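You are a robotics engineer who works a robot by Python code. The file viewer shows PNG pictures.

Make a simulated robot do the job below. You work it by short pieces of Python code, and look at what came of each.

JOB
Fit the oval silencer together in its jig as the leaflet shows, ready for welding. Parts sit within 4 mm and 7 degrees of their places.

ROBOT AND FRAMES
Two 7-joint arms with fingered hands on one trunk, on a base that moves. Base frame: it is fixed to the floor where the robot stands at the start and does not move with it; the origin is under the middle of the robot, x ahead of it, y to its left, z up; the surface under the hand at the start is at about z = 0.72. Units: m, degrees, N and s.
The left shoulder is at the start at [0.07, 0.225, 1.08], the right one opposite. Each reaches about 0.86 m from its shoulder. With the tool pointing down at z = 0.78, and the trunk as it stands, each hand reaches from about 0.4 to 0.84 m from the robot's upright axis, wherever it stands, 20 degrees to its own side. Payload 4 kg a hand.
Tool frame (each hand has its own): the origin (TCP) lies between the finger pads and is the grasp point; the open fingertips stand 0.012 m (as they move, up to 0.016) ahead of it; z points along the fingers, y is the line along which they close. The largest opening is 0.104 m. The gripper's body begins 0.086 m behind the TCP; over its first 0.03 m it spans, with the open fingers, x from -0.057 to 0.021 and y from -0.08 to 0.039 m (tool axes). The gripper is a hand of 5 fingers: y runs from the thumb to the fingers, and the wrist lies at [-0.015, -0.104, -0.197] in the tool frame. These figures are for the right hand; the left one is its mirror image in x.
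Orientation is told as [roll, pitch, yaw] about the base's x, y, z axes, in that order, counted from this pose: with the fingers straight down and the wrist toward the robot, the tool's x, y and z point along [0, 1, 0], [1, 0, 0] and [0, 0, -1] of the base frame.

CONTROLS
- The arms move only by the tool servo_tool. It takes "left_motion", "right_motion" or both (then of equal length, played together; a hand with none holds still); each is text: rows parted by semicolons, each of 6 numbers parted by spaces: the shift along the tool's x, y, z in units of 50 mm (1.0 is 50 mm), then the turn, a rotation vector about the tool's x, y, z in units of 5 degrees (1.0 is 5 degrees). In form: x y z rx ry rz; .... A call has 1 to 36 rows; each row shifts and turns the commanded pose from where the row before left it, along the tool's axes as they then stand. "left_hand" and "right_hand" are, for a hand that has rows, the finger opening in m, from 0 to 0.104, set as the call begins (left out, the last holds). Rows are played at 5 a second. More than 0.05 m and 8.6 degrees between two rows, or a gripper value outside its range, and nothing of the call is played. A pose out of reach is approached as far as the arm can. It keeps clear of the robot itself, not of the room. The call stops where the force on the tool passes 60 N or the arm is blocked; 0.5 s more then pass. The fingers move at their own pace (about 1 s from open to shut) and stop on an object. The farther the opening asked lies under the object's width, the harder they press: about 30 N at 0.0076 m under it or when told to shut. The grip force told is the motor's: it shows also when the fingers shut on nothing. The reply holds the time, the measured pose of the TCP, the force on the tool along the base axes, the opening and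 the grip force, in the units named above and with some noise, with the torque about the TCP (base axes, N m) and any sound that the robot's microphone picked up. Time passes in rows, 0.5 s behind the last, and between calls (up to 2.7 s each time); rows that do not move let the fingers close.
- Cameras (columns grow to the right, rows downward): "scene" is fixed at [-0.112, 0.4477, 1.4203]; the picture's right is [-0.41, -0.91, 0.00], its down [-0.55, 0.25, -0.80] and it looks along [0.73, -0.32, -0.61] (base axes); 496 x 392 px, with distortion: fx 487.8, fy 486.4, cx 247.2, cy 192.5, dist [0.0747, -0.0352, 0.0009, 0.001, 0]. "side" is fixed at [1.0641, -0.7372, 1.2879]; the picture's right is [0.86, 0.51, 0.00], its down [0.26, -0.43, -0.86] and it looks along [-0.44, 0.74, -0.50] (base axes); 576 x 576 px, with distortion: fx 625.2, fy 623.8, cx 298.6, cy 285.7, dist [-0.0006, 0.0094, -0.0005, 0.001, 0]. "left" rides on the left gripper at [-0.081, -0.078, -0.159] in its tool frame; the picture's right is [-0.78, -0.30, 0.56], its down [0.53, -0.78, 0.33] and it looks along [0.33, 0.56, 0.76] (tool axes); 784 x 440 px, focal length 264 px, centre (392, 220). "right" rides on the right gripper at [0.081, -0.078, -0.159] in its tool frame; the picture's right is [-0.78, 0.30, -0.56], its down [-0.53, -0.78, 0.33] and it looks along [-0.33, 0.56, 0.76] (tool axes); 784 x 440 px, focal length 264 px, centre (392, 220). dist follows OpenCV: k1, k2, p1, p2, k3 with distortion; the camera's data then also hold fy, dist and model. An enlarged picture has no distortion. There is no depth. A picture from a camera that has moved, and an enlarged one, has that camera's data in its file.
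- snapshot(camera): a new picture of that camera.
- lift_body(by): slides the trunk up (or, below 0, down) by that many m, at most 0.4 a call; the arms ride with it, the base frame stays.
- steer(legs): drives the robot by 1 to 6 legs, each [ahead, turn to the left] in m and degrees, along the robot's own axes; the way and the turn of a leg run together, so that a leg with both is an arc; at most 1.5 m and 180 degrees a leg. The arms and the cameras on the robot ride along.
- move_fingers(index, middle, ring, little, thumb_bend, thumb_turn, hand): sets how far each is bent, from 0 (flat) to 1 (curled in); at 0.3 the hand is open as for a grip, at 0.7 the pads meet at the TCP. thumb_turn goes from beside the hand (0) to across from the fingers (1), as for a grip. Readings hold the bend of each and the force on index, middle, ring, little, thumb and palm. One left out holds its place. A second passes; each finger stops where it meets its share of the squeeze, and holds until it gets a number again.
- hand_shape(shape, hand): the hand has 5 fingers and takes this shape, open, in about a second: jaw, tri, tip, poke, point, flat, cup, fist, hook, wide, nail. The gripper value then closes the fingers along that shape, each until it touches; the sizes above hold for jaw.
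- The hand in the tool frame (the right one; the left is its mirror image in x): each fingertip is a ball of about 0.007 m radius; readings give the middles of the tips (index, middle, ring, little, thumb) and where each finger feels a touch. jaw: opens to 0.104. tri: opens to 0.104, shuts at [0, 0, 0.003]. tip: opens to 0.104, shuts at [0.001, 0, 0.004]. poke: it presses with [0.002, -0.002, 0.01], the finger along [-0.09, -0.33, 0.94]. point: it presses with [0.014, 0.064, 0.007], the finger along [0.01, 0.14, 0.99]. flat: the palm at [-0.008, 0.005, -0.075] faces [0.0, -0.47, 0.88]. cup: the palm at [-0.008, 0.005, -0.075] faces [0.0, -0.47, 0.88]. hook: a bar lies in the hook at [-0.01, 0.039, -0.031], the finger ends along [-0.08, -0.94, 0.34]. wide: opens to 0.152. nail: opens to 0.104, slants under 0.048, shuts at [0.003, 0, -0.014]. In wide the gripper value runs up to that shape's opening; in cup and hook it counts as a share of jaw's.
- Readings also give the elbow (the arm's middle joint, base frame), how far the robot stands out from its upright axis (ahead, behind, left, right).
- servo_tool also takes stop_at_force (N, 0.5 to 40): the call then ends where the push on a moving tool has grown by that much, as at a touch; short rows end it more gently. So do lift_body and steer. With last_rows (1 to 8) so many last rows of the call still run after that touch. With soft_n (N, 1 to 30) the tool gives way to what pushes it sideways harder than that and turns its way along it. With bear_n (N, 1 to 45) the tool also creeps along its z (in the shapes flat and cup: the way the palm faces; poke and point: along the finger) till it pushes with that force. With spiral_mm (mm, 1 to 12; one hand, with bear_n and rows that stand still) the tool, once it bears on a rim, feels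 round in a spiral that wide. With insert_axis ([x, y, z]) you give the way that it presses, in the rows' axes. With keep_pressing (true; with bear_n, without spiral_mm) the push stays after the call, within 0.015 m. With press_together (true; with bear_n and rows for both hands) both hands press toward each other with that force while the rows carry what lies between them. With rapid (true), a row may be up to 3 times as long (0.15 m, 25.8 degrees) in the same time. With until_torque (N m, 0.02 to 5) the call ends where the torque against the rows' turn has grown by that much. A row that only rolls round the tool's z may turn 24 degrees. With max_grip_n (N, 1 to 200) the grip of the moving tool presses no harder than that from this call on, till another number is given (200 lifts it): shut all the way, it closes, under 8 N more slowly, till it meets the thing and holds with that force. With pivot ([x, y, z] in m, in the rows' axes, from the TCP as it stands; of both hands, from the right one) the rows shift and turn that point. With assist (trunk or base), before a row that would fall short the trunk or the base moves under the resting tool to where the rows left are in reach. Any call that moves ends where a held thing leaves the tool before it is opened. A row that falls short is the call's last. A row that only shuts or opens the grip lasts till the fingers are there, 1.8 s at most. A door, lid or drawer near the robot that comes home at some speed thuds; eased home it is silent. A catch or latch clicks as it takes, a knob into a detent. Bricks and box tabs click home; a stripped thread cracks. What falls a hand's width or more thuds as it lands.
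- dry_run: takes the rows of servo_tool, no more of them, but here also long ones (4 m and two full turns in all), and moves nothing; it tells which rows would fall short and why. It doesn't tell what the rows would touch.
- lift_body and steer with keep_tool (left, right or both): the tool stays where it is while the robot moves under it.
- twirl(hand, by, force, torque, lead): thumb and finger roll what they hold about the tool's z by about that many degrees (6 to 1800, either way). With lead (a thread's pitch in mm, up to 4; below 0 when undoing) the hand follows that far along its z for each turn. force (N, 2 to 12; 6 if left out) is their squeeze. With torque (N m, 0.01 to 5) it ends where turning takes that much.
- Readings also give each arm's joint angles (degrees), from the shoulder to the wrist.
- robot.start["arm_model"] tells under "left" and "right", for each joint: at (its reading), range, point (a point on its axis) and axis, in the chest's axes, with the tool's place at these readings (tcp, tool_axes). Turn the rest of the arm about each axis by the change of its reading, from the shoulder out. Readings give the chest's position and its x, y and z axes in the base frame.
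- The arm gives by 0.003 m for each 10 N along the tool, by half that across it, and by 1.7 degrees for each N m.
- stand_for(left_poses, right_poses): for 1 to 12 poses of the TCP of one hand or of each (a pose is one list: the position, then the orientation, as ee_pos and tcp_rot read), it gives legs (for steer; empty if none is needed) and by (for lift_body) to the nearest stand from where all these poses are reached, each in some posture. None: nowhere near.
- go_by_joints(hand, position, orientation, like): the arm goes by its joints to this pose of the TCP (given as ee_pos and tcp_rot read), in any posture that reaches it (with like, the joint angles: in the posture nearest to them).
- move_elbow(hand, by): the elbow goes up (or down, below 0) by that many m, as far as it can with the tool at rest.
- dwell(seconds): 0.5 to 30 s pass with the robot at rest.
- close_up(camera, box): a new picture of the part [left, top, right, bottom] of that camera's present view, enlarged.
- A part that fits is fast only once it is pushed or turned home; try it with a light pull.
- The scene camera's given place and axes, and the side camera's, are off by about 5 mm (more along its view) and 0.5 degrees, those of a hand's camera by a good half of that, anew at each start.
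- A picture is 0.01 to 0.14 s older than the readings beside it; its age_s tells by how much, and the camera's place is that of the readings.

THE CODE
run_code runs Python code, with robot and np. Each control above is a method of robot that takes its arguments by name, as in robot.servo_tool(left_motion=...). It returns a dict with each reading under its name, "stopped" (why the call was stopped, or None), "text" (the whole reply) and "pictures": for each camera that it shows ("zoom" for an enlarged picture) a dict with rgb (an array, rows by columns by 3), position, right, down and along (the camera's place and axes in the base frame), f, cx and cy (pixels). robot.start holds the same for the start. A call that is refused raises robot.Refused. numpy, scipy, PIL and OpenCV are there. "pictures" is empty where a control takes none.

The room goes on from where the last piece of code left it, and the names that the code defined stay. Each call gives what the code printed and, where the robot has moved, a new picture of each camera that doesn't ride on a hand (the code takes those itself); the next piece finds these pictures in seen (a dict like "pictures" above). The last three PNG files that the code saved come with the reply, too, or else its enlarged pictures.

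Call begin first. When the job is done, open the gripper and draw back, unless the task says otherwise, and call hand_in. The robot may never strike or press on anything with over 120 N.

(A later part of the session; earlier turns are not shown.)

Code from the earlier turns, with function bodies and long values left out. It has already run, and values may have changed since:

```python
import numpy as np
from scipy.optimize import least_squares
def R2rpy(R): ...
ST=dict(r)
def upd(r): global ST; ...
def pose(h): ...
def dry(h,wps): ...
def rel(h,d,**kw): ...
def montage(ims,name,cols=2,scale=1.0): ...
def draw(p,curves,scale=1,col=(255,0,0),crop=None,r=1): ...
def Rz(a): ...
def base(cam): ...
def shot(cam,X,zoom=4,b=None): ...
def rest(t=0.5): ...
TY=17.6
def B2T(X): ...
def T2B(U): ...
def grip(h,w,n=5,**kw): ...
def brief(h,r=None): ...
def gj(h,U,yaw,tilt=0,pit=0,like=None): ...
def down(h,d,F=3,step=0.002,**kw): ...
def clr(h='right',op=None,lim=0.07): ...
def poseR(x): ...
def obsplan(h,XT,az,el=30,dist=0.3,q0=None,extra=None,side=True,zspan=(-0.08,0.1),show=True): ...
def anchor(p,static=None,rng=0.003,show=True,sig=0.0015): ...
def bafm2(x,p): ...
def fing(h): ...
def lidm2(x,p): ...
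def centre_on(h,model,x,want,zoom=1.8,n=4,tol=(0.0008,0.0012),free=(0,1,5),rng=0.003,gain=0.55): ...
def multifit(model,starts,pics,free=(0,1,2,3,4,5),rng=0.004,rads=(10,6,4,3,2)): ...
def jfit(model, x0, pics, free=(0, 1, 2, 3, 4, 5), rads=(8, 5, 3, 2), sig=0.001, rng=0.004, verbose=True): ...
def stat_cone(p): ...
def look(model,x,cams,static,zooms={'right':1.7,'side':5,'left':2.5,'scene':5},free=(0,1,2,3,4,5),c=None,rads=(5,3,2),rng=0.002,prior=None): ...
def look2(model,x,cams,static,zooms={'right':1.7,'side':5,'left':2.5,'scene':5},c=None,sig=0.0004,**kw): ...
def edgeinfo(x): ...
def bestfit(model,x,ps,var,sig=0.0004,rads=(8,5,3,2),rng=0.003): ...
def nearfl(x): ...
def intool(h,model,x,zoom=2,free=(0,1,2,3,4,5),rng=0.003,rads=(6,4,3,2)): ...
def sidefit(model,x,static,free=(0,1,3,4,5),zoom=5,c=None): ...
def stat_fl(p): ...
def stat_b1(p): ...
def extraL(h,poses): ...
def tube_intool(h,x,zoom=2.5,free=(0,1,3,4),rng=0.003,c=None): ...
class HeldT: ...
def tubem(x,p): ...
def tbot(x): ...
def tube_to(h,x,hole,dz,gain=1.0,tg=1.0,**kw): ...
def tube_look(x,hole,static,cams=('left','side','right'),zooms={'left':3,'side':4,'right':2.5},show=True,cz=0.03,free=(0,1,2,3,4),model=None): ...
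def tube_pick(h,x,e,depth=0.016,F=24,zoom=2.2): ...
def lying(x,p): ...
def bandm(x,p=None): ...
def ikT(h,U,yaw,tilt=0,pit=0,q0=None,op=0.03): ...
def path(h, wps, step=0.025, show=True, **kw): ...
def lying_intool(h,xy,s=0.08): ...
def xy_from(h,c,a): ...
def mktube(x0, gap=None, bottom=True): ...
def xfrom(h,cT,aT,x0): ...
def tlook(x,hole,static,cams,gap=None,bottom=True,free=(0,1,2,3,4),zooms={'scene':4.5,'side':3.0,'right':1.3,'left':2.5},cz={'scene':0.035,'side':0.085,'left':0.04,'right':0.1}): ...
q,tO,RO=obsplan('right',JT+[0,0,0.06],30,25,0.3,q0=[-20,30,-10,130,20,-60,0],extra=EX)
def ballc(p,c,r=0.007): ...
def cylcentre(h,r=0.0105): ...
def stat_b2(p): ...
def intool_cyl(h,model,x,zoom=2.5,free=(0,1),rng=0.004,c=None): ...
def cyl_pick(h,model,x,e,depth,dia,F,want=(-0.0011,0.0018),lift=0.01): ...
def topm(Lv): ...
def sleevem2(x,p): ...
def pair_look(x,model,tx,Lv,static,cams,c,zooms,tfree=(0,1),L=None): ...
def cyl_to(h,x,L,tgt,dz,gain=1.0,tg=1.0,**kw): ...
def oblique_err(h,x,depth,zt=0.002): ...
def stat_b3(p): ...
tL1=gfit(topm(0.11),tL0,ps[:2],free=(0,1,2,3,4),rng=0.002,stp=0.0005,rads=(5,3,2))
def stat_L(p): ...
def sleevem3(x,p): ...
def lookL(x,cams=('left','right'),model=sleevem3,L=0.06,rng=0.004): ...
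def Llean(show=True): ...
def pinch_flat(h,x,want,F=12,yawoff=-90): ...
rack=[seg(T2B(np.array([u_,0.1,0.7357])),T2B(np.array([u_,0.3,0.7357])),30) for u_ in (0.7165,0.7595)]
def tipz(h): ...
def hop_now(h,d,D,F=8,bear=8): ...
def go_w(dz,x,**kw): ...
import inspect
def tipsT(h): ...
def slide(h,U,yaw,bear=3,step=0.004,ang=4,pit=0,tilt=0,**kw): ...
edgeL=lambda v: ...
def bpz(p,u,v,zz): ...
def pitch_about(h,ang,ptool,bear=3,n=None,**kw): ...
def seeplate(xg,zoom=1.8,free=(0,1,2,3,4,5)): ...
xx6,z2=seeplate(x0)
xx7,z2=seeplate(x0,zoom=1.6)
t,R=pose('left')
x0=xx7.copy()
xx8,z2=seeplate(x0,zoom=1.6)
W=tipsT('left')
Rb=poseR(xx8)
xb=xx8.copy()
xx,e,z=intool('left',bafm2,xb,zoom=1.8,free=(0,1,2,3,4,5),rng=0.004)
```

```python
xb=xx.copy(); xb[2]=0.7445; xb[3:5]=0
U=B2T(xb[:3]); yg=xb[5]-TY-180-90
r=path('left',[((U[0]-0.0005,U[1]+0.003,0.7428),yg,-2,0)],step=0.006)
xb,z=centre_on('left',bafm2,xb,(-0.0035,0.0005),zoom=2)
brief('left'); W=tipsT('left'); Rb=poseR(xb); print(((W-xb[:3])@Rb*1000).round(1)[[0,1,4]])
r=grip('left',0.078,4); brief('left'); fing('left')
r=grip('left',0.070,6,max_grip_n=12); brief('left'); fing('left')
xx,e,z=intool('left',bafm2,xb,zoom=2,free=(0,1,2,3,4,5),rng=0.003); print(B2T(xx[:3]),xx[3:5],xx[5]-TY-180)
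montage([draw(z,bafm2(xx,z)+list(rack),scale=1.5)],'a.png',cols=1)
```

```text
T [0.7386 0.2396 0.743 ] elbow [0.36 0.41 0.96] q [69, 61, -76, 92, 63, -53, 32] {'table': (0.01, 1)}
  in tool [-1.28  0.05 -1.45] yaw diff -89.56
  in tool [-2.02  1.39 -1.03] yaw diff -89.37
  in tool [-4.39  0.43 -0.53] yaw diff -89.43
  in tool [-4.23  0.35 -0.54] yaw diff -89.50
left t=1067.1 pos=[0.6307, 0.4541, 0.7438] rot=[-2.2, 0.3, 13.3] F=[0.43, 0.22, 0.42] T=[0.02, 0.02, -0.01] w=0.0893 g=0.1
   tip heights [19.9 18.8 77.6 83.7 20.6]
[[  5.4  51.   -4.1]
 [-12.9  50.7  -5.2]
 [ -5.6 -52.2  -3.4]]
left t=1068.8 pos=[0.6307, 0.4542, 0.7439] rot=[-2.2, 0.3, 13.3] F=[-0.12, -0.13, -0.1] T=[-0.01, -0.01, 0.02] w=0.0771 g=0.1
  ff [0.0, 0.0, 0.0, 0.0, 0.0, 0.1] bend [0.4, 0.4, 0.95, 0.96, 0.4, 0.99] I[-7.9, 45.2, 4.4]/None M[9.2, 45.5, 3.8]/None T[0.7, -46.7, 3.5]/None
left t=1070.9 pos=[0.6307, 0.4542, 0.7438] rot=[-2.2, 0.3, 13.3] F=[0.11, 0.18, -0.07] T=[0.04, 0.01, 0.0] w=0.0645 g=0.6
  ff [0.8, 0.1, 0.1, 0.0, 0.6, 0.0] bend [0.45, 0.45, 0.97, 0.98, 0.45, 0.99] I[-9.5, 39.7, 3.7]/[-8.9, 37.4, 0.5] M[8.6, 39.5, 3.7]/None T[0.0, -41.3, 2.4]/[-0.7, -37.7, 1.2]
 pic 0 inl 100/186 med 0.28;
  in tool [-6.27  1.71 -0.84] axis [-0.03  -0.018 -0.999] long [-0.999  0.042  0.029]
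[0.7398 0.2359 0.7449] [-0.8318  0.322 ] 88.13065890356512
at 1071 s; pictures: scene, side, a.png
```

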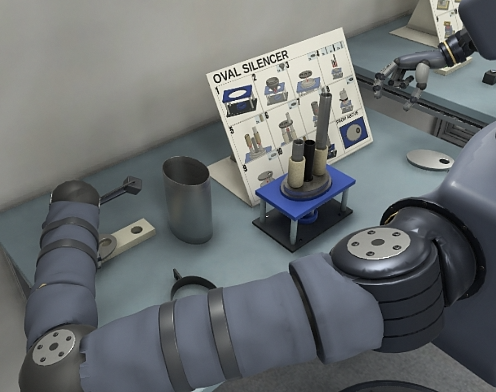

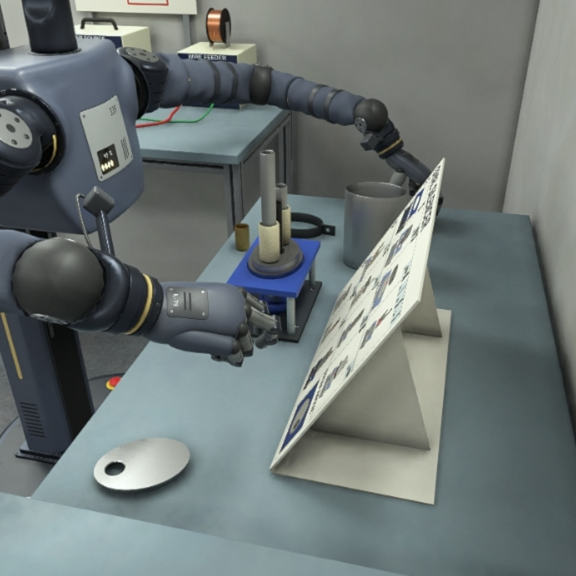

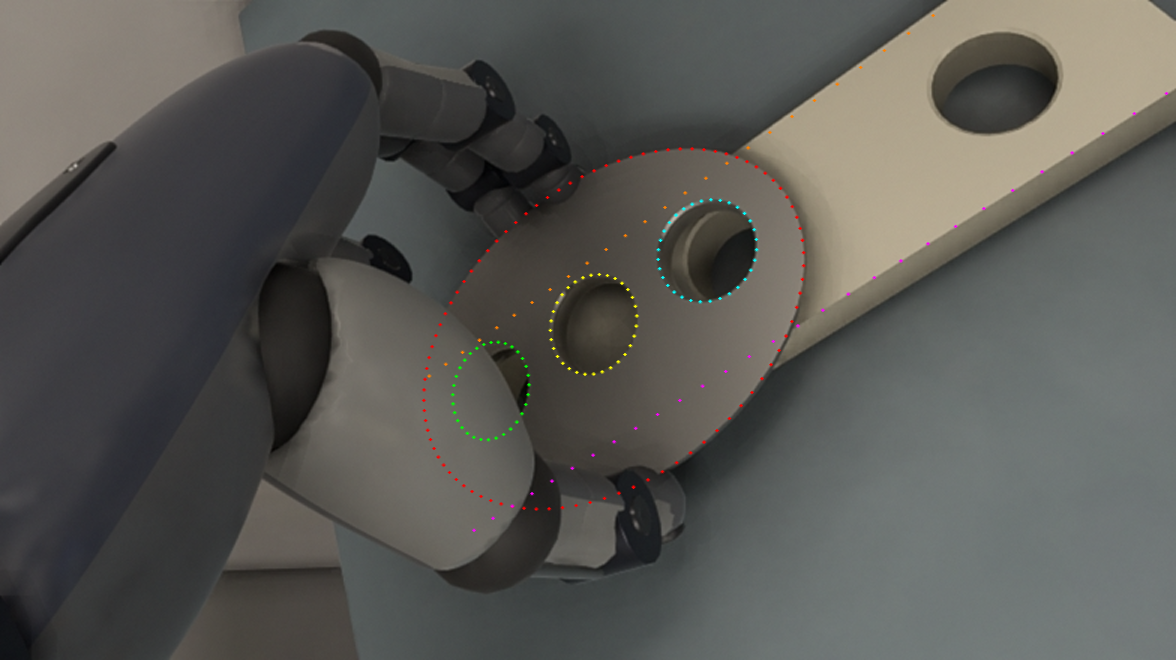

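```python
r=grip('left',0.079,4); 
xb=xx.copy(); xb[3:5]=0; xb[2]=0.7445
U=B2T(xb[:3]); yg=xb[5]-TY-180-90
t,R=pose('left'); Ut=B2T(t)
r=path('left',[((U[0]-0.0005,Ut[1]-0.0025,0.7425),yg-1.0,-2,0)],step=0.002)
xb,z=centre_on('left',bafm2,xb,(-0.003,0.0005),zoom=2)
brief('left')
r=grip('left',0.066,7,max_grip_n=10); brief('left'); fing('left')
xx,e,z=intool('left',bafm2,xb,zoom=2,free=(0,1,2,3,4,5),rng=0.003); print(B2T(xx[:3]),xx[3:5],xx[5]-TY-180)
montage([draw(z,bafm2(xx,z)+list(rack),scale=1.5)],'a.png',cols=1)
```

```text
T [0.7381 0.2392 0.7417] elbow [0.36 0.41 0.96] q [68, 61, -75, 93, 61, -53, 35] {'table': (0.008, 4), 'shell': (0.069, 14)}
  in tool [-3.86  0.94 -2.65] yaw diff -88.48
  in tool [-3.98  0.79 -2.35] yaw diff -88.41
  in tool [-4.09  0.82 -2.44] yaw diff -88.31
  in tool [-0.08 -0.74 -3.31] yaw diff -88.65
  in tool [-4.82 -2.45 -2.95] yaw diff -88.44
left t=1076.4 pos=[0.6332, 0.452, 0.7414] rot=[-2.1, -0.5, 14.6] F=[-0.17, 0.3, 0.21] T=[0.02, -0.01, 0.0] w=0.0799 g=0.1
left t=1078.9 pos=[0.6333, 0.4518, 0.7414] rot=[-2.1, -0.5, 14.6] F=[-0.04, 0.08, -0.06] T=[-0.04, 0.03, 0.02] w=0.0625 g=0.6
  ff [0.6, 0.2, 0.0, 0.0, 0.7, 0.1] bend [0.46, 0.45, 0.96, 0.97, 0.47, 0.99] I[-9.3, 39.1, 3.7]/[-8.5, 37.1, 0.5] M[9.4, 39.4, 4.1]/None T[0.4, -39.9, 2.9]/[0.4, -37.5, -0.6]
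 pic 0 inl 93/186 med 0.15;
  in tool [-7.08 -1.75 -2.28] axis [-0.035 -0.    -0.999] long [-0.997  0.073  0.035]
[0.7381 0.2323 0.7439] [-0.5351 -0.0317] 91.1576531367678
at 1079 s; pictures: scene, side, a.png
```

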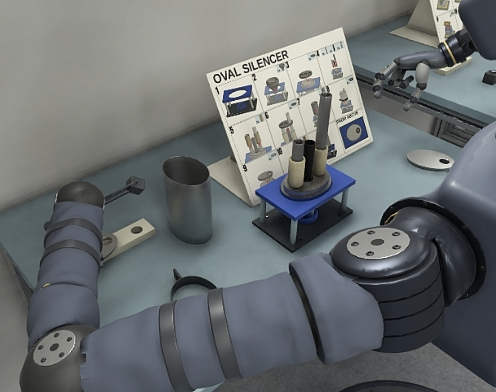

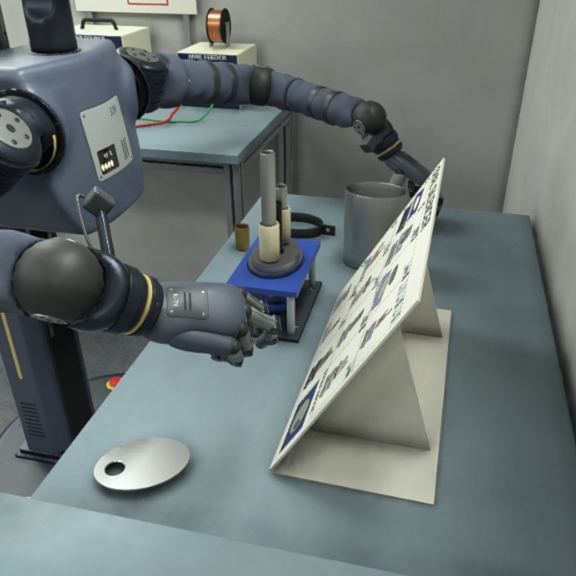

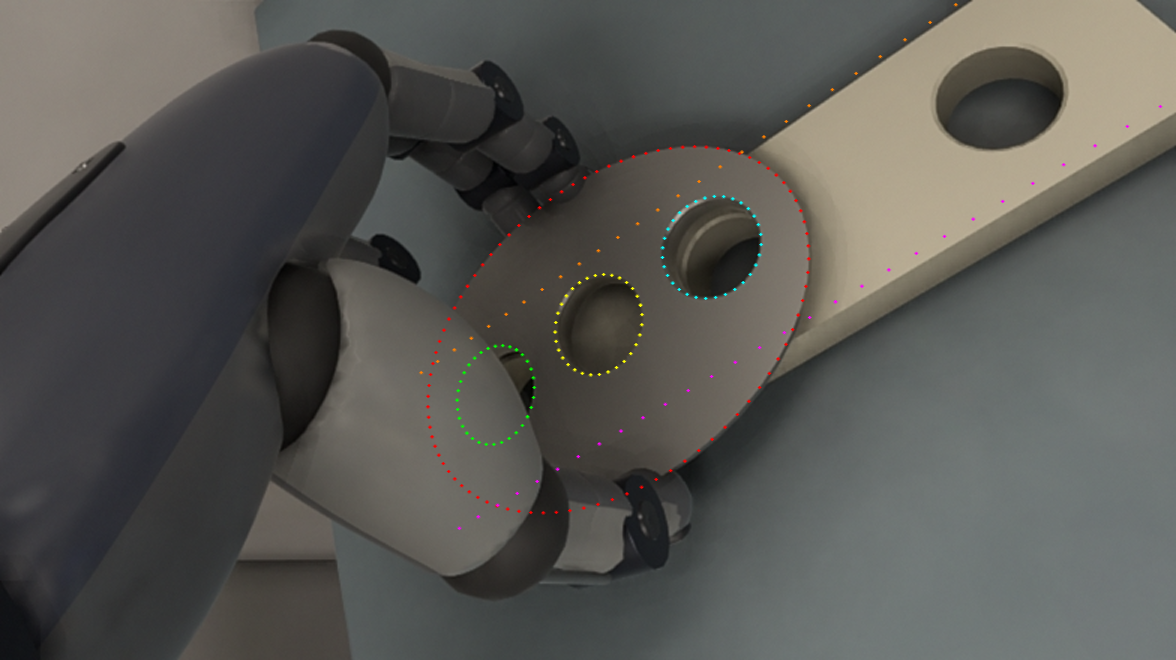

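```python
r=rest(0.5); brief('left'); fing('left')
t,R=pose('left'); W=t+np.array(ST['left_fingertips'])@R.T
def ballc(p,c,r=0.007):
    d=c-np.array(p['position']); d/=np.linalg.norm(d); a=np.cross(d,[0,0,1.]); a/=np.linalg.norm(a); b=np.cross(d,a)
    th=np.linspace(0,2*np.pi,30); return c+r*(np.outer(np.cos(th),a)+np.outer(np.sin(th),b))
za=shot('left',W[4],5); zb=shot('left',(W[0]+W[1])/2,5)
montage([draw(za,[ballc(za,W[4])]+bafm2(xx,za)[:1]),draw(zb,[ballc(zb,W[0]),ballc(zb,W[1])]+bafm2(xx,zb)[:1])],'a.png',cols=2)
```

```text
left t=1079.4 pos=[0.6332, 0.4519, 0.7413] rot=[-2.1, -0.5, 14.6] F=[0.5, -0.18, -0.04] T=[-0.01, 0.01, 0.01] w=0.0640 g=0.4
  ff [0.9, 0.5, 0.0, 0.1, 1.1, 0.1] bend [0.46, 0.46, 0.96, 0.97, 0.45, 0.99] I[-8.8, 37.8, 3.6]/[-9.3, 37.4, -0.3] M[9.4, 39.4, 4.1]/[7.9, 34.2, 2.2] T[0.4, -39.9, 2.9]/[-0.9, -36.6, -0.5]
at 1079 s; pictures: scene, side, a.png
```

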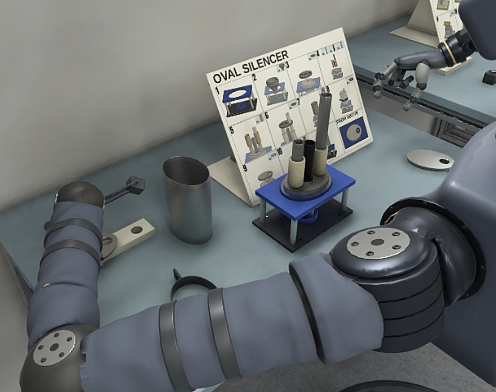

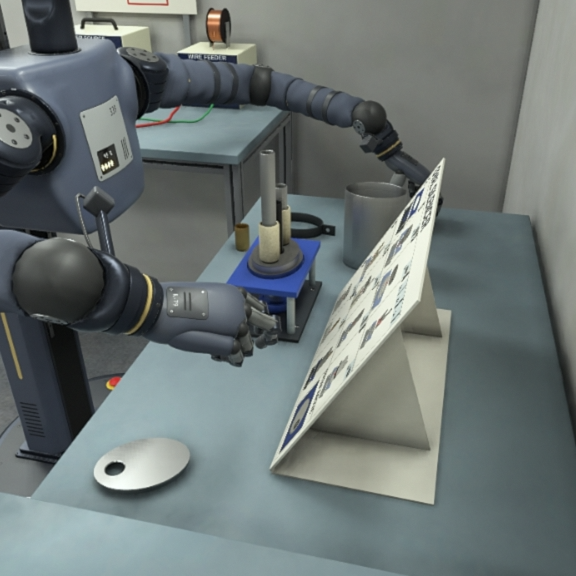

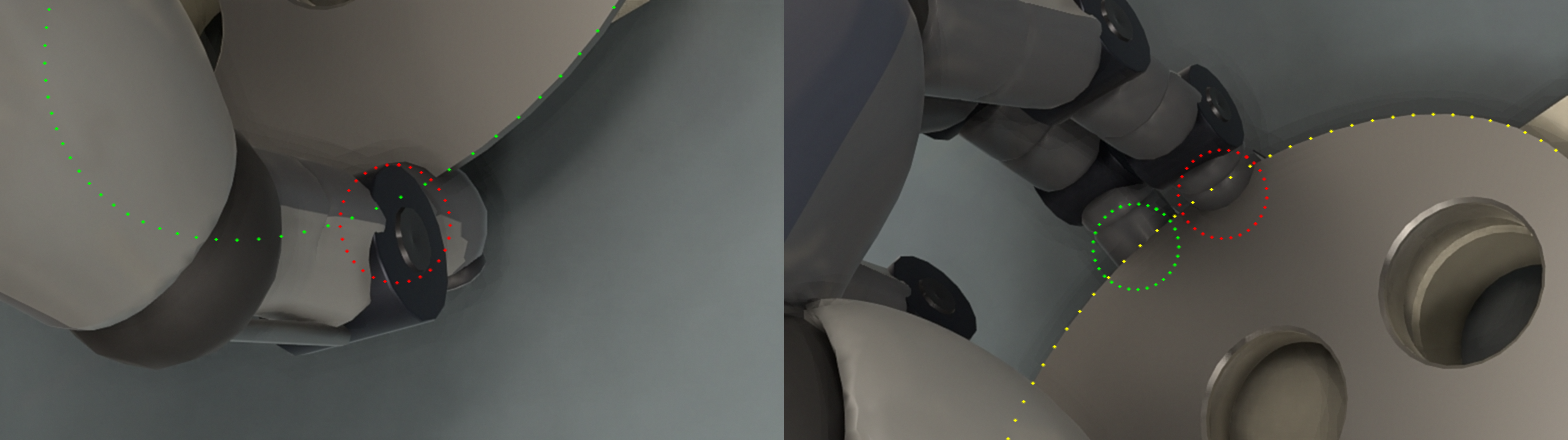

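```python
r=grip('left',0.0,7,max_grip_n=8); brief('left'); fing('left')
xx2,e,z=intool('left',bafm2,xx,zoom=2,free=(0,1,2,3,4,5),rng=0.003); print(B2T(xx2[:3]),xx2[3:5],xx2[5]-TY-180)
t,R=pose('left'); W=t+np.array(ST['left_fingertips'])@R.T
za=shot('left',W[4],5); zb=shot('left',(W[0]+W[1])/2,5)
montage([draw(z,bafm2(xx2,z)),za,zb],'a.png',cols=2)
```

```text
left t=1081.2 pos=[0.6332, 0.4519, 0.7409] rot=[-2.1, -0.5, 14.6] F=[-0.01, 0.08, -0.21] T=[0.02, 0.01, 0.01] w=0.0593 g=8.1
  ff [4.2, 3.2, 0.0, 0.1, 7.2, 0.0] bend [0.47, 0.47, 1.0, 1.0, 0.47, 1.0] I[-7.7, 37.1, 3.9]/[-9.0, 37.2, 0.3] M[9.8, 36.7, 4.2]/[8.3, 34.3, 2.2] T[-0.2, -37.1, 3.3]/[0.6, -37.4, -2.8]
 pic 0 inl 91/186 med 0.20;
  in tool [-7.17 -1.16 -3.47] axis [-0.039  0.015 -0.999] long [-0.997  0.067  0.04 ]
[0.7386 0.2323 0.7446] [ 0.4122 -0.053 ] 90.85632169421035
at 1081 s; pictures: scene, side, a.png
```

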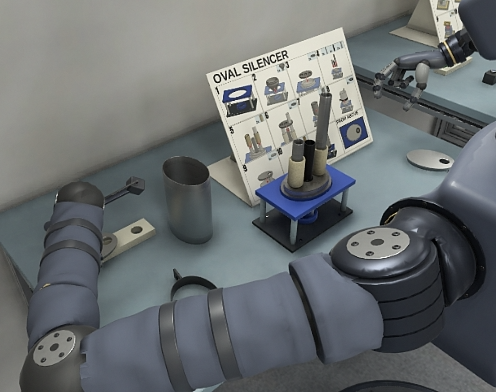

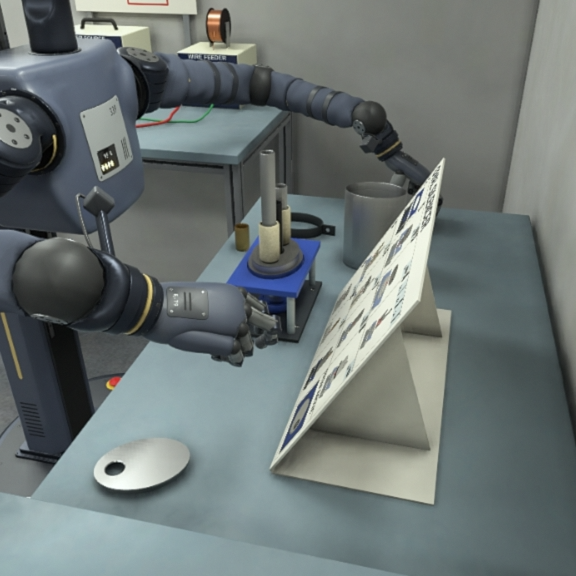

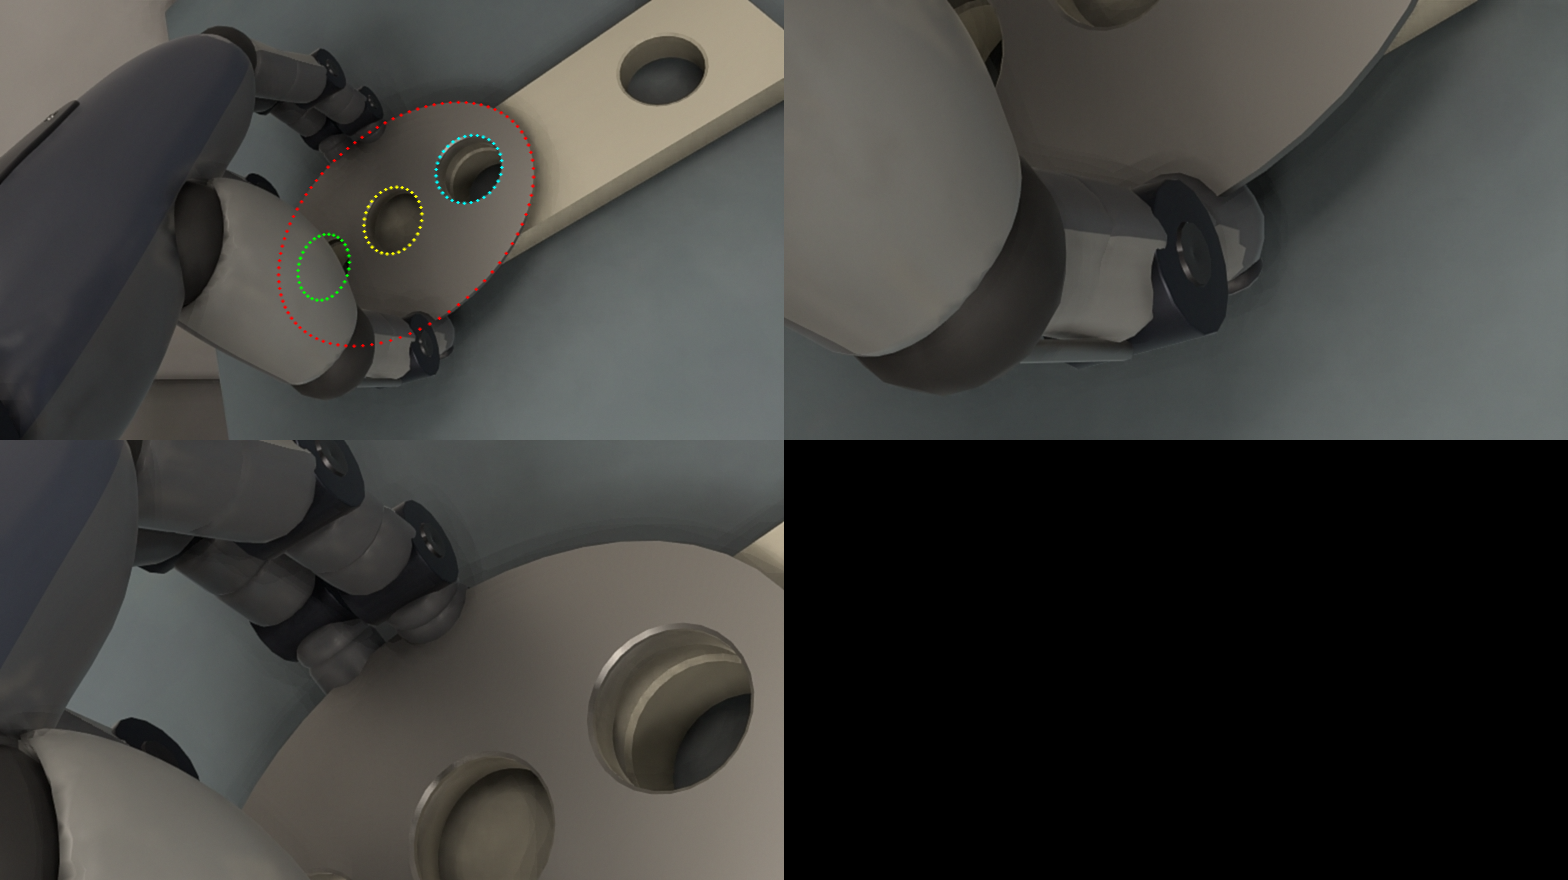

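```python
r=rel('left',[0,0,0.012],step=0.003,quiet=True); brief('left'); fing('left')
t,R=pose('left'); x0=xx2.copy(); x0[:3]=t+R@e
xx3,e3,z=intool('left',bafm2,x0,zoom=2,free=(0,1,2,3,4,5),rng=0.003); print(B2T(xx3[:3]),xx3[3:5],xx3[5]-TY-180)
r=rest(2); brief('left'); fing('left')
xx3,e3,z=intool('left',bafm2,xx3,zoom=2,free=(0,1,2,3,4,5),rng=0.003); print(B2T(xx3[:3]),xx3[3:5],xx3[5]-TY-180)
montage([draw(z,bafm2(xx3,z),scale=1.3)],'a.png',cols=1)
```

```text
left t=1082.5 pos=[0.6315, 0.4508, 0.7528] rot=[-2.1, -0.5, 14.6] F=[0.49, -0.21, -1.53] T=[0.03, 0.0, -0.02] w=0.0593 g=8.4
  ff [4.3, 3.2, 0.1, 0.0, 7.2, 0.1] bend [0.47, 0.47, 1.0, 1.0, 0.47, 1.0] I[-7.7, 37.1, 3.9]/[-8.5, 37.2, -0.3] M[9.8, 36.7, 4.2]/[7.6, 34.0, 2.1] T[-0.2, -37.1, 3.3]/[-0.7, -37.1, -2.7]
 pic 0 inl 89/186 med 0.21;
  in tool [-7.13  1.64 -4.82] axis [-0.029  0.022 -0.999] long [-0.998  0.06   0.031]
[0.7395 0.2317 0.7579] [0.6504 0.5927] 90.4331414665723
left t=1084.5 pos=[0.6316, 0.4507, 0.7531] rot=[-2.1, -0.5, 14.6] F=[0.1, 0.15, -1.08] T=[0.01, -0.02, -0.01] w=0.0593 g=8.4
  ff [4.3, 3.1, 0.0, 0.1, 7.2, 0.0] bend [0.47, 0.47, 1.0, 1.0, 0.47, 1.0] I[-7.7, 37.1, 3.9]/[-9.3, 36.9, -0.2] M[9.8, 36.7, 4.2]/[8.2, 34.7, 2.4] T[-0.2, -37.1, 3.3]/[0.2, -36.4, -2.9]
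 pic 0 inl 89/186 med 0.25;
  in tool [-6.99  1.73 -4.49] axis [-0.029  0.02  -0.999] long [-0.998  0.059  0.03 ]
[0.7396 0.2317 0.7579] [0.5035 0.6061] 90.34984548702539
at 1085 s; pictures: scene, side, a.png
```

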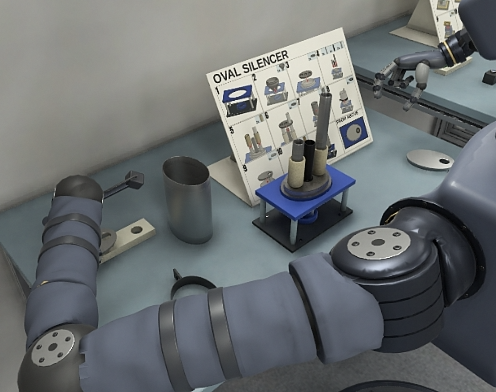

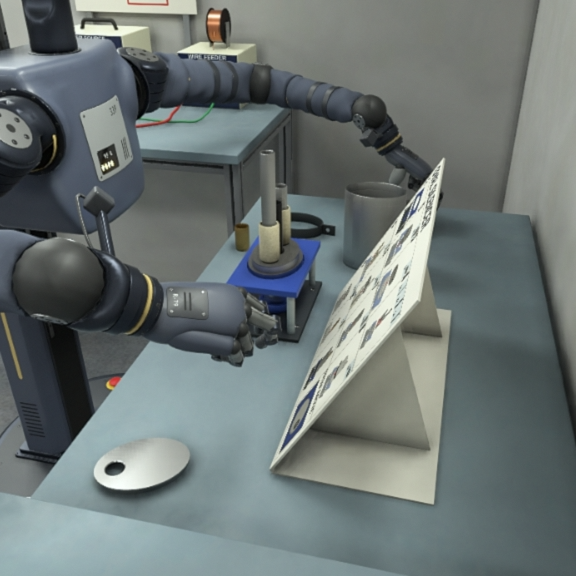

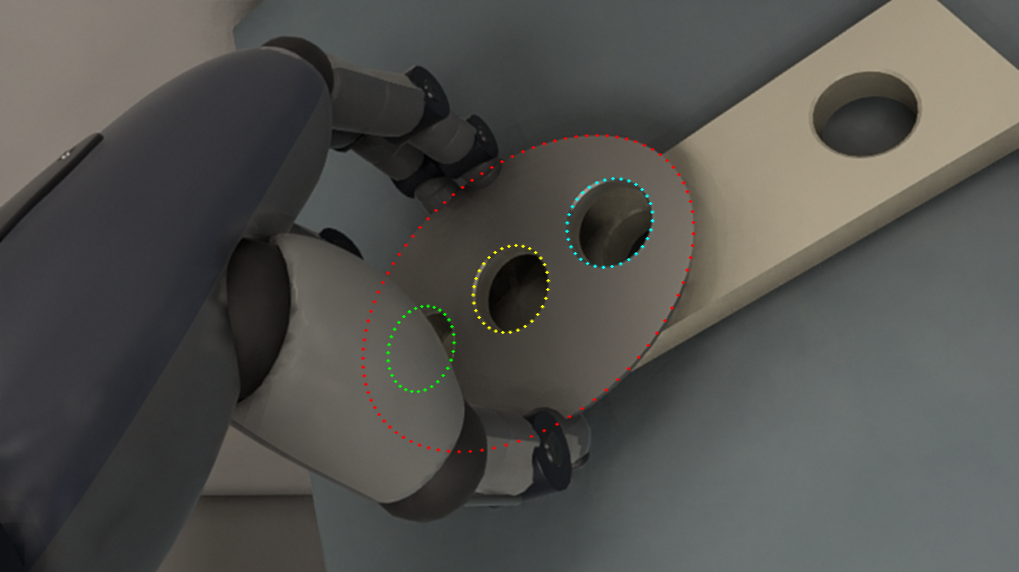

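```python
r=rel('left',[0,0,0.02],step=0.005,quiet=True)
r=upd(robot.lift_body(by=0.30)); brief('left'); fing('left'); brief('right'); print(ST['chest position'])
clr('left'); clr('right')
print(B2T(tO) , tO, RO)
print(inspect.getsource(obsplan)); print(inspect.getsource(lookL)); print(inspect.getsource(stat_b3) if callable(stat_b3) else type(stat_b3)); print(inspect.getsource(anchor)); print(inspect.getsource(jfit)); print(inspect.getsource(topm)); print(tL1)
```

```text
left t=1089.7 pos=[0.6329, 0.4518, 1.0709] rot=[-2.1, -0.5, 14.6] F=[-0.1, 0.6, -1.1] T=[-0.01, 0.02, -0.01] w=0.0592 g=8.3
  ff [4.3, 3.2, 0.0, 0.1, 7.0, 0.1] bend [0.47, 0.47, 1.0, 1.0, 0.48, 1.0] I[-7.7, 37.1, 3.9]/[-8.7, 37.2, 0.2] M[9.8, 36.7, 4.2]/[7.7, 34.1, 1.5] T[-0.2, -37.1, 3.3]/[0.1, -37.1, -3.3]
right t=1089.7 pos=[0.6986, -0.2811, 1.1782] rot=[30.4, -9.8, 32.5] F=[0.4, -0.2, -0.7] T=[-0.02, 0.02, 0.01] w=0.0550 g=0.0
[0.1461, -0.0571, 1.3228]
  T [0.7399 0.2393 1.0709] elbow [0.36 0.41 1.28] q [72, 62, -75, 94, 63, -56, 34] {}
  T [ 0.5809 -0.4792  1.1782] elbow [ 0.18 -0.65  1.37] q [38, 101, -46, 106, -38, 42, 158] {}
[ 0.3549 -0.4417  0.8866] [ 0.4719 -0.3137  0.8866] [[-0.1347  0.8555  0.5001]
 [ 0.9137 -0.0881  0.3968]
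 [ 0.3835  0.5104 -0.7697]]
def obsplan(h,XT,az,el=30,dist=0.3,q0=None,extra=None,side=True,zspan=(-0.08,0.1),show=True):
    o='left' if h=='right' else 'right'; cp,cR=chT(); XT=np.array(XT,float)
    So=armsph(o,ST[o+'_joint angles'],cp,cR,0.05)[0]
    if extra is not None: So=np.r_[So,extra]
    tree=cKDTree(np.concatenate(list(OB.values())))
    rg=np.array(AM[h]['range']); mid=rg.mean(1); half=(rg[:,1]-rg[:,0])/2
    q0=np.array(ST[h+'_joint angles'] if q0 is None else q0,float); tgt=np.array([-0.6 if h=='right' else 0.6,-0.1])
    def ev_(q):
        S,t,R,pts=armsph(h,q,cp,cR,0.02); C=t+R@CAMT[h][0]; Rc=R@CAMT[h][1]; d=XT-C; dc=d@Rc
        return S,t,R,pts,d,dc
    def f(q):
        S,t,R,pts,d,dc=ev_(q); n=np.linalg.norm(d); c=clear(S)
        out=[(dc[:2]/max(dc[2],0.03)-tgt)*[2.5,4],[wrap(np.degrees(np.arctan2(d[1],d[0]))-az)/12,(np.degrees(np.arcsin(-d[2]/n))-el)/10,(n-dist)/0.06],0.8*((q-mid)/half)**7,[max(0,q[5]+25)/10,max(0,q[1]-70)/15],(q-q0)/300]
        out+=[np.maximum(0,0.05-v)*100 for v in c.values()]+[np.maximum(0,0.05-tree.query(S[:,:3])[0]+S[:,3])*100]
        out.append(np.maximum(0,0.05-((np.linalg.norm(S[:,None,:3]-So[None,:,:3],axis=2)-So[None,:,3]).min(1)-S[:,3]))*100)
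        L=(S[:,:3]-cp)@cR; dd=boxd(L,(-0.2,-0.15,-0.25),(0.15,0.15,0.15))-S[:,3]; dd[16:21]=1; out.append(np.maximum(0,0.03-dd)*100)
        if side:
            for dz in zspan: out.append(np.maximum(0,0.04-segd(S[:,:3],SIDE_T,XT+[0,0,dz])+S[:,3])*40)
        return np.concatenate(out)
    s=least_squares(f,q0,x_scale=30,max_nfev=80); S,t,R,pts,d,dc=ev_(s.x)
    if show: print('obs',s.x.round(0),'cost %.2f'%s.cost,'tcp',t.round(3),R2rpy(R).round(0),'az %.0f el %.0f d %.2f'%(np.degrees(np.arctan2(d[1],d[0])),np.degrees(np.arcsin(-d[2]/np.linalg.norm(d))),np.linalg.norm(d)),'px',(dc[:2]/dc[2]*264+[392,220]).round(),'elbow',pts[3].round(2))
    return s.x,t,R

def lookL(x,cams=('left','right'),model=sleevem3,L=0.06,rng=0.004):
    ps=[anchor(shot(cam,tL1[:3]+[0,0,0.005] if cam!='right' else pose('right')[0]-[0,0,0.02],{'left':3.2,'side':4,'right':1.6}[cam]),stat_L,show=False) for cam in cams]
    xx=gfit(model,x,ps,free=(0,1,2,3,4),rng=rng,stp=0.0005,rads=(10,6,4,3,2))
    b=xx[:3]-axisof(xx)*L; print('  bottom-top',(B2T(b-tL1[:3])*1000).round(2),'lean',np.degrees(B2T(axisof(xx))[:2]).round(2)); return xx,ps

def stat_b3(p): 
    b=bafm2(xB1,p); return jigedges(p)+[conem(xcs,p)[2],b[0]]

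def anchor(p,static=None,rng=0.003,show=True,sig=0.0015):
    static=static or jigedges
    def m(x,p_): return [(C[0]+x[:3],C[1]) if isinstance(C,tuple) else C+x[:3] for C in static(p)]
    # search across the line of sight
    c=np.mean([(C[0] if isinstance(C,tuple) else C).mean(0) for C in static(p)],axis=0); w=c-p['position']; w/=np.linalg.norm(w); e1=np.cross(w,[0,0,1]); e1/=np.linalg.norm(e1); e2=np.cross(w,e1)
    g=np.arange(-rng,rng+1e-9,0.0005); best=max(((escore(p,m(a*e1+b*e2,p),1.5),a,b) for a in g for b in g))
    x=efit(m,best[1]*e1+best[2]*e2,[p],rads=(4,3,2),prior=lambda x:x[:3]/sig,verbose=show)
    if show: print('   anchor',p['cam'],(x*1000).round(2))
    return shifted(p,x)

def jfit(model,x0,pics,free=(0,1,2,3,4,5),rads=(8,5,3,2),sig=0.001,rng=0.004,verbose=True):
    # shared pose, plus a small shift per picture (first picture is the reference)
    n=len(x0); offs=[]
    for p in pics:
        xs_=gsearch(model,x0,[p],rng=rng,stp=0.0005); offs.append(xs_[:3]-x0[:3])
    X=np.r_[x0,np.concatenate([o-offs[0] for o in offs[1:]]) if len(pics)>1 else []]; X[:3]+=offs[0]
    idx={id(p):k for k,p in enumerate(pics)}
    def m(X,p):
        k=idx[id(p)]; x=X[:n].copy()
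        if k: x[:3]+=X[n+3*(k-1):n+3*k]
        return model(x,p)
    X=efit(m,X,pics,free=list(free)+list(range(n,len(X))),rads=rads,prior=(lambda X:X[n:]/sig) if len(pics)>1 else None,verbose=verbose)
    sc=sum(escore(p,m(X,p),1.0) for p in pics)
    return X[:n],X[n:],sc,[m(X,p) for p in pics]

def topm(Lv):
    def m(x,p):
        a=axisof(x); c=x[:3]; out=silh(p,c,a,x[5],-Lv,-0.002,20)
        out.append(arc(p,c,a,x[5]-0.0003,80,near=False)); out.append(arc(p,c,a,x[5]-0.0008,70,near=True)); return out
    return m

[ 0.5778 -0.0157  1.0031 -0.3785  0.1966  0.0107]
at 1090 s; pictures: scene, side
```

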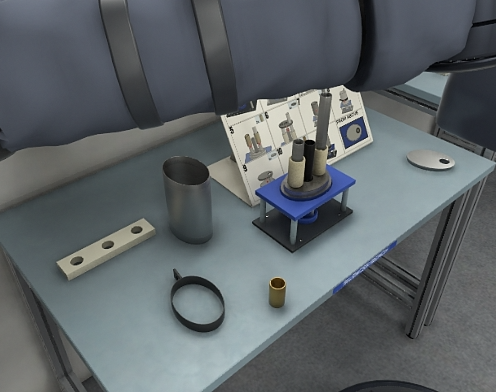

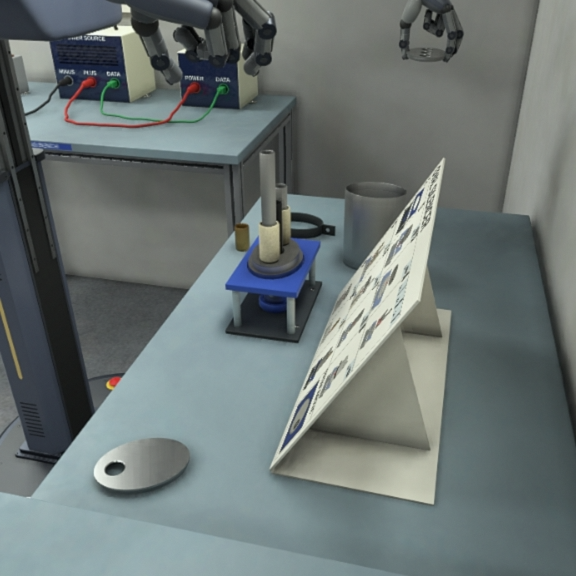

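```python
q=ikT('right',(0.55,-0.45,1.13),20,0,0,[30,50,-40,110,50,-80,10])
q=ikT('right',(0.60,-0.45,1.13),20,0,-20,[30,50,-40,110,50,-80,10])
gj('right',np.array([0.60,-0.45,1.13]),20,0,-20,like=q)
brief('left'); fing('left')
```

```text
[ 0.55 -0.45  1.13] 20 0 0 q [ 31.  99. -35. 128.  83. -47.  18.] e 0.0000 elb [ 0.19 -0.65  1.36] {}
[ 0.6  -0.45  1.13] 20 0 -20 q [ 25. 102. -41. 126.  60. -17.  34.] e 0.0000 elb [ 0.18 -0.65  1.38] {}
gj [ 34. 100. -48. 126.  63. -19.  30.] 8.307221181908179e-06 [ 0.18 -0.65  1.37]
right t=1092.8 pos=[0.7091, -0.2474, 1.1295] rot=[0.1, -19.8, 37.7] F=[0.4, -0.2, -0.1] T=[-0.04, -0.02, 0.01] w=0.0550 g=0.0
  T [ 0.6011 -0.4502  1.1297] elbow [ 0.18 -0.65  1.37] q [31, 101, -46, 126, 64, -18, 30] {}
left t=1093.3 pos=[0.6325, 0.4504, 1.073] rot=[-2.1, -0.5, 14.6] F=[0.17, 0.64, -1.17] T=[-0.03, 0.01, -0.01] w=0.0592 g=8.0
  ff [4.3, 3.2, 0.0, 0.0, 7.1, 0.0] bend [0.47, 0.47, 1.0, 1.0, 0.48, 1.0] I[-7.7, 37.1, 3.9]/[-9.1, 36.4, -0.5] M[9.8, 36.7, 4.2]/[8.0, 34.4, 2.2] T[-0.2, -37.1, 3.3]/[0.3, -36.4, -3.0]
at 1093 s; pictures: scene, side
```

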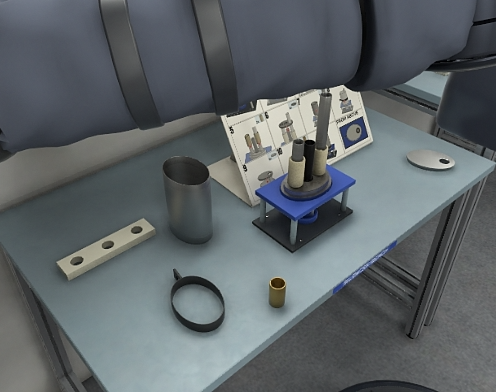

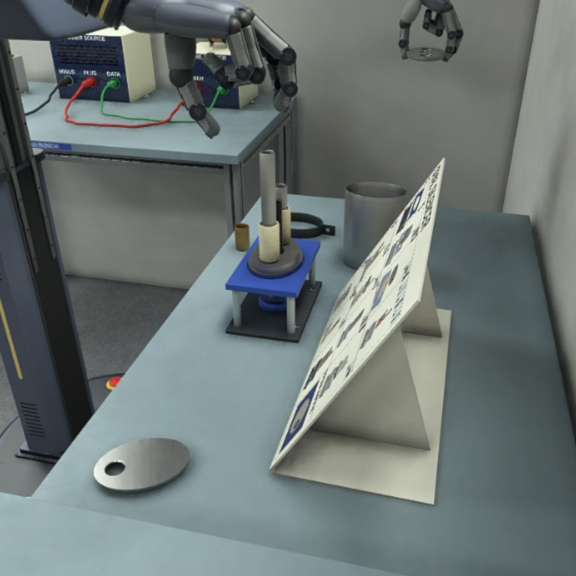

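```python
r=path('right',[((0.52,-0.45,0.92),20,0,-20)],step=0.03)
xh=xx3.copy()
t,R=pose('left'); x0=xx3.copy(); x0[:3]=t+R@e3
xh,eh,z=intool('left',bafm2,x0,zoom=2,free=(0,1,2,3,4,5),rng=0.003); print(B2T(xh[:3]),xh[3:5],xh[5]-TY-180)
t,R=pose('left'); Mh=R.T@poseR(xh)
def plate_now(h='left'):
    t,R=pose(h); x=xh.copy(); x[:3]=t+R@eh; Rw_=R@Mh
    a=Rw_[:,2]; 
    # solve tilt and yaw parameters
    f=lambda v:(poseR(np.r_[x[:3],v,x[6:]])-Rw_).ravel()
    x[3:6]=least_squares(f,[0,0,np.degrees(np.arctan2(Rw_[1,0],Rw_[0,0]))]).x; return x
def tool_for_plate(c,yawb,h='left'):
    Rp=Rz(yawb); Rn=Rp@Mh.T; return np.array(c)-Rn@eh,Rn
print(plate_now()-xh)
yB=106.5+180
p,Rn=tool_for_plate(T2B(np.array([0.5471,-0.1584,1.05])),yB); print(B2T(p),R2rpy(Rn))
print(dry('left',[(p,Rn),(p-[0,0,0.15],Rn)]))
r=path('left',[(B2T(p)+[0.03,0.15,0.02],Rn),(B2T(p),Rn)],step=0.015); brief('left'); fing('left')
```

```text
T [ 0.52   -0.4505  0.9203] elbow [ 0.21 -0.66  1.3 ] q [63, 89, -119, 118, -62, -24, 133] {}
 pic 0 inl 92/186 med 0.28;
  in tool [-5.07  3.1  -3.48] axis [-0.096  0.006 -0.995] long [-0.994  0.053  0.096]
[0.7419 0.2328 1.0767] [ 0.6912 -3.3345] 90.0346703301052
[   0.    0.    0.   -0.    0. -360.    0.    0.    0.    0.]
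[ 0.5444 -0.1535  1.046 ] [-5.5007 -0.3269 13.4899]
every row is in reach
left fingertips at the last pose, as now bent (base frame): [[0.602, 0.019, 0.892], [0.597, 0.037, 0.89], [0.552, 0.049, 0.959], [0.549, 0.059, 0.962], [0.528, 0.011, 0.892]]
  T [ 0.5748 -0.0034  1.0645] elbow [0.43 0.34 1.23] q [67, 44, -79, 131, 38, -86, 81] {}
  T [ 0.543  -0.1542  1.0485] elbow [0.49 0.19 1.2 ] q [66, 15, -85, 120, 30, -98, 94] {'tubeL': (0.043, 0)}
left t=1103.0 pos=[0.5642, 0.0172, 1.0485] rot=[-5.9, -0.4, 13.3] F=[0.4, -0.23, -1.28] T=[0.01, -0.03, -0.01] w=0.0579 g=8.1
  ff [4.2, 2.4, 0.0, 0.0, 6.5, 0.0] bend [0.47, 0.47, 1.0, 1.0, 0.49, 0.99] I[-8.3, 36.6, 3.9]/[-8.6, 36.9, -1.3] M[7.9, 36.8, 4.3]/[7.1, 32.8, 3.1] T[-1.0, -36.8, 3.1]/[-1.1, -36.4, -3.8]
at 1103 s; pictures: scene, side, 1947_zoom.png
```

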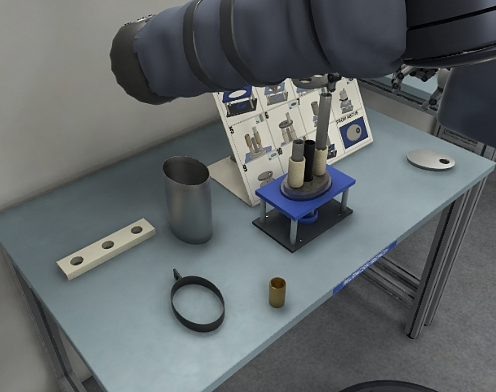

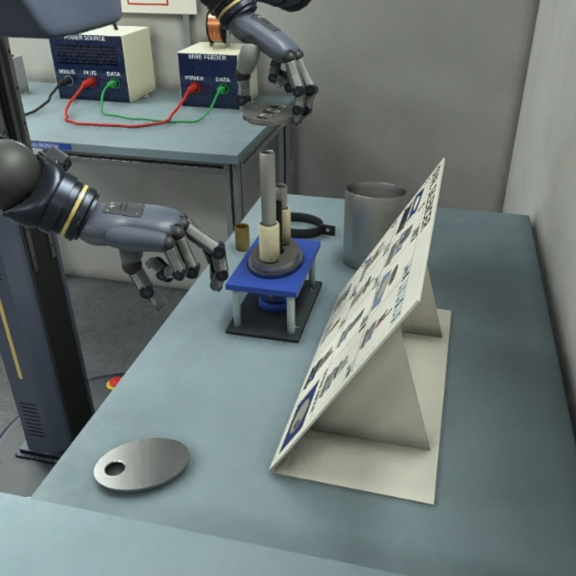

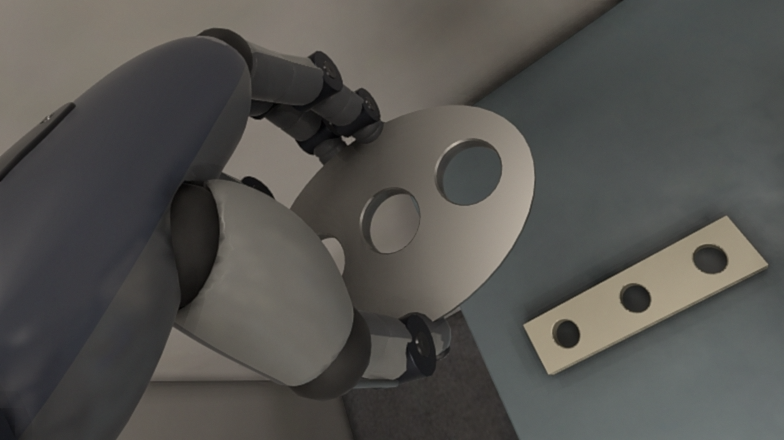

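```python
x0=plate_now()
xh,eh,z=intool('left',bafm2,x0,zoom=2,free=(0,1,2,3,4,5),rng=0.003); print(B2T(xh[:3]),xh[3:5],xh[5]-TY)
t,R=pose('left'); Mh=R.T@poseR(xh)
zs=shot('side',xh[:3]-[0,0,0.02],5)
zr=shot('right',xh[:3]-[0,0,0.04],2.5)
montage([draw(z,bafm2(xh,z)+topm(0.1)(tL1,z)),draw(zs,bafm2(xh,zs)+topm(0.1)(tL1,zs)),draw(zr,bafm2(xh,zr)+topm(0.1)(tL1,zr)),base('right')],'a.png',cols=2)
```

```text
pic 0 inl 103/186 med 0.29;
  in tool [-4.6   2.34 -5.9 ] axis [-0.073  0.011 -0.997] long [-0.995  0.06   0.073]
[ 0.545  -0.1583  1.0549] [-0.1684  1.742 ] -90.85136943642718
at 1103 s; pictures: a.png
```

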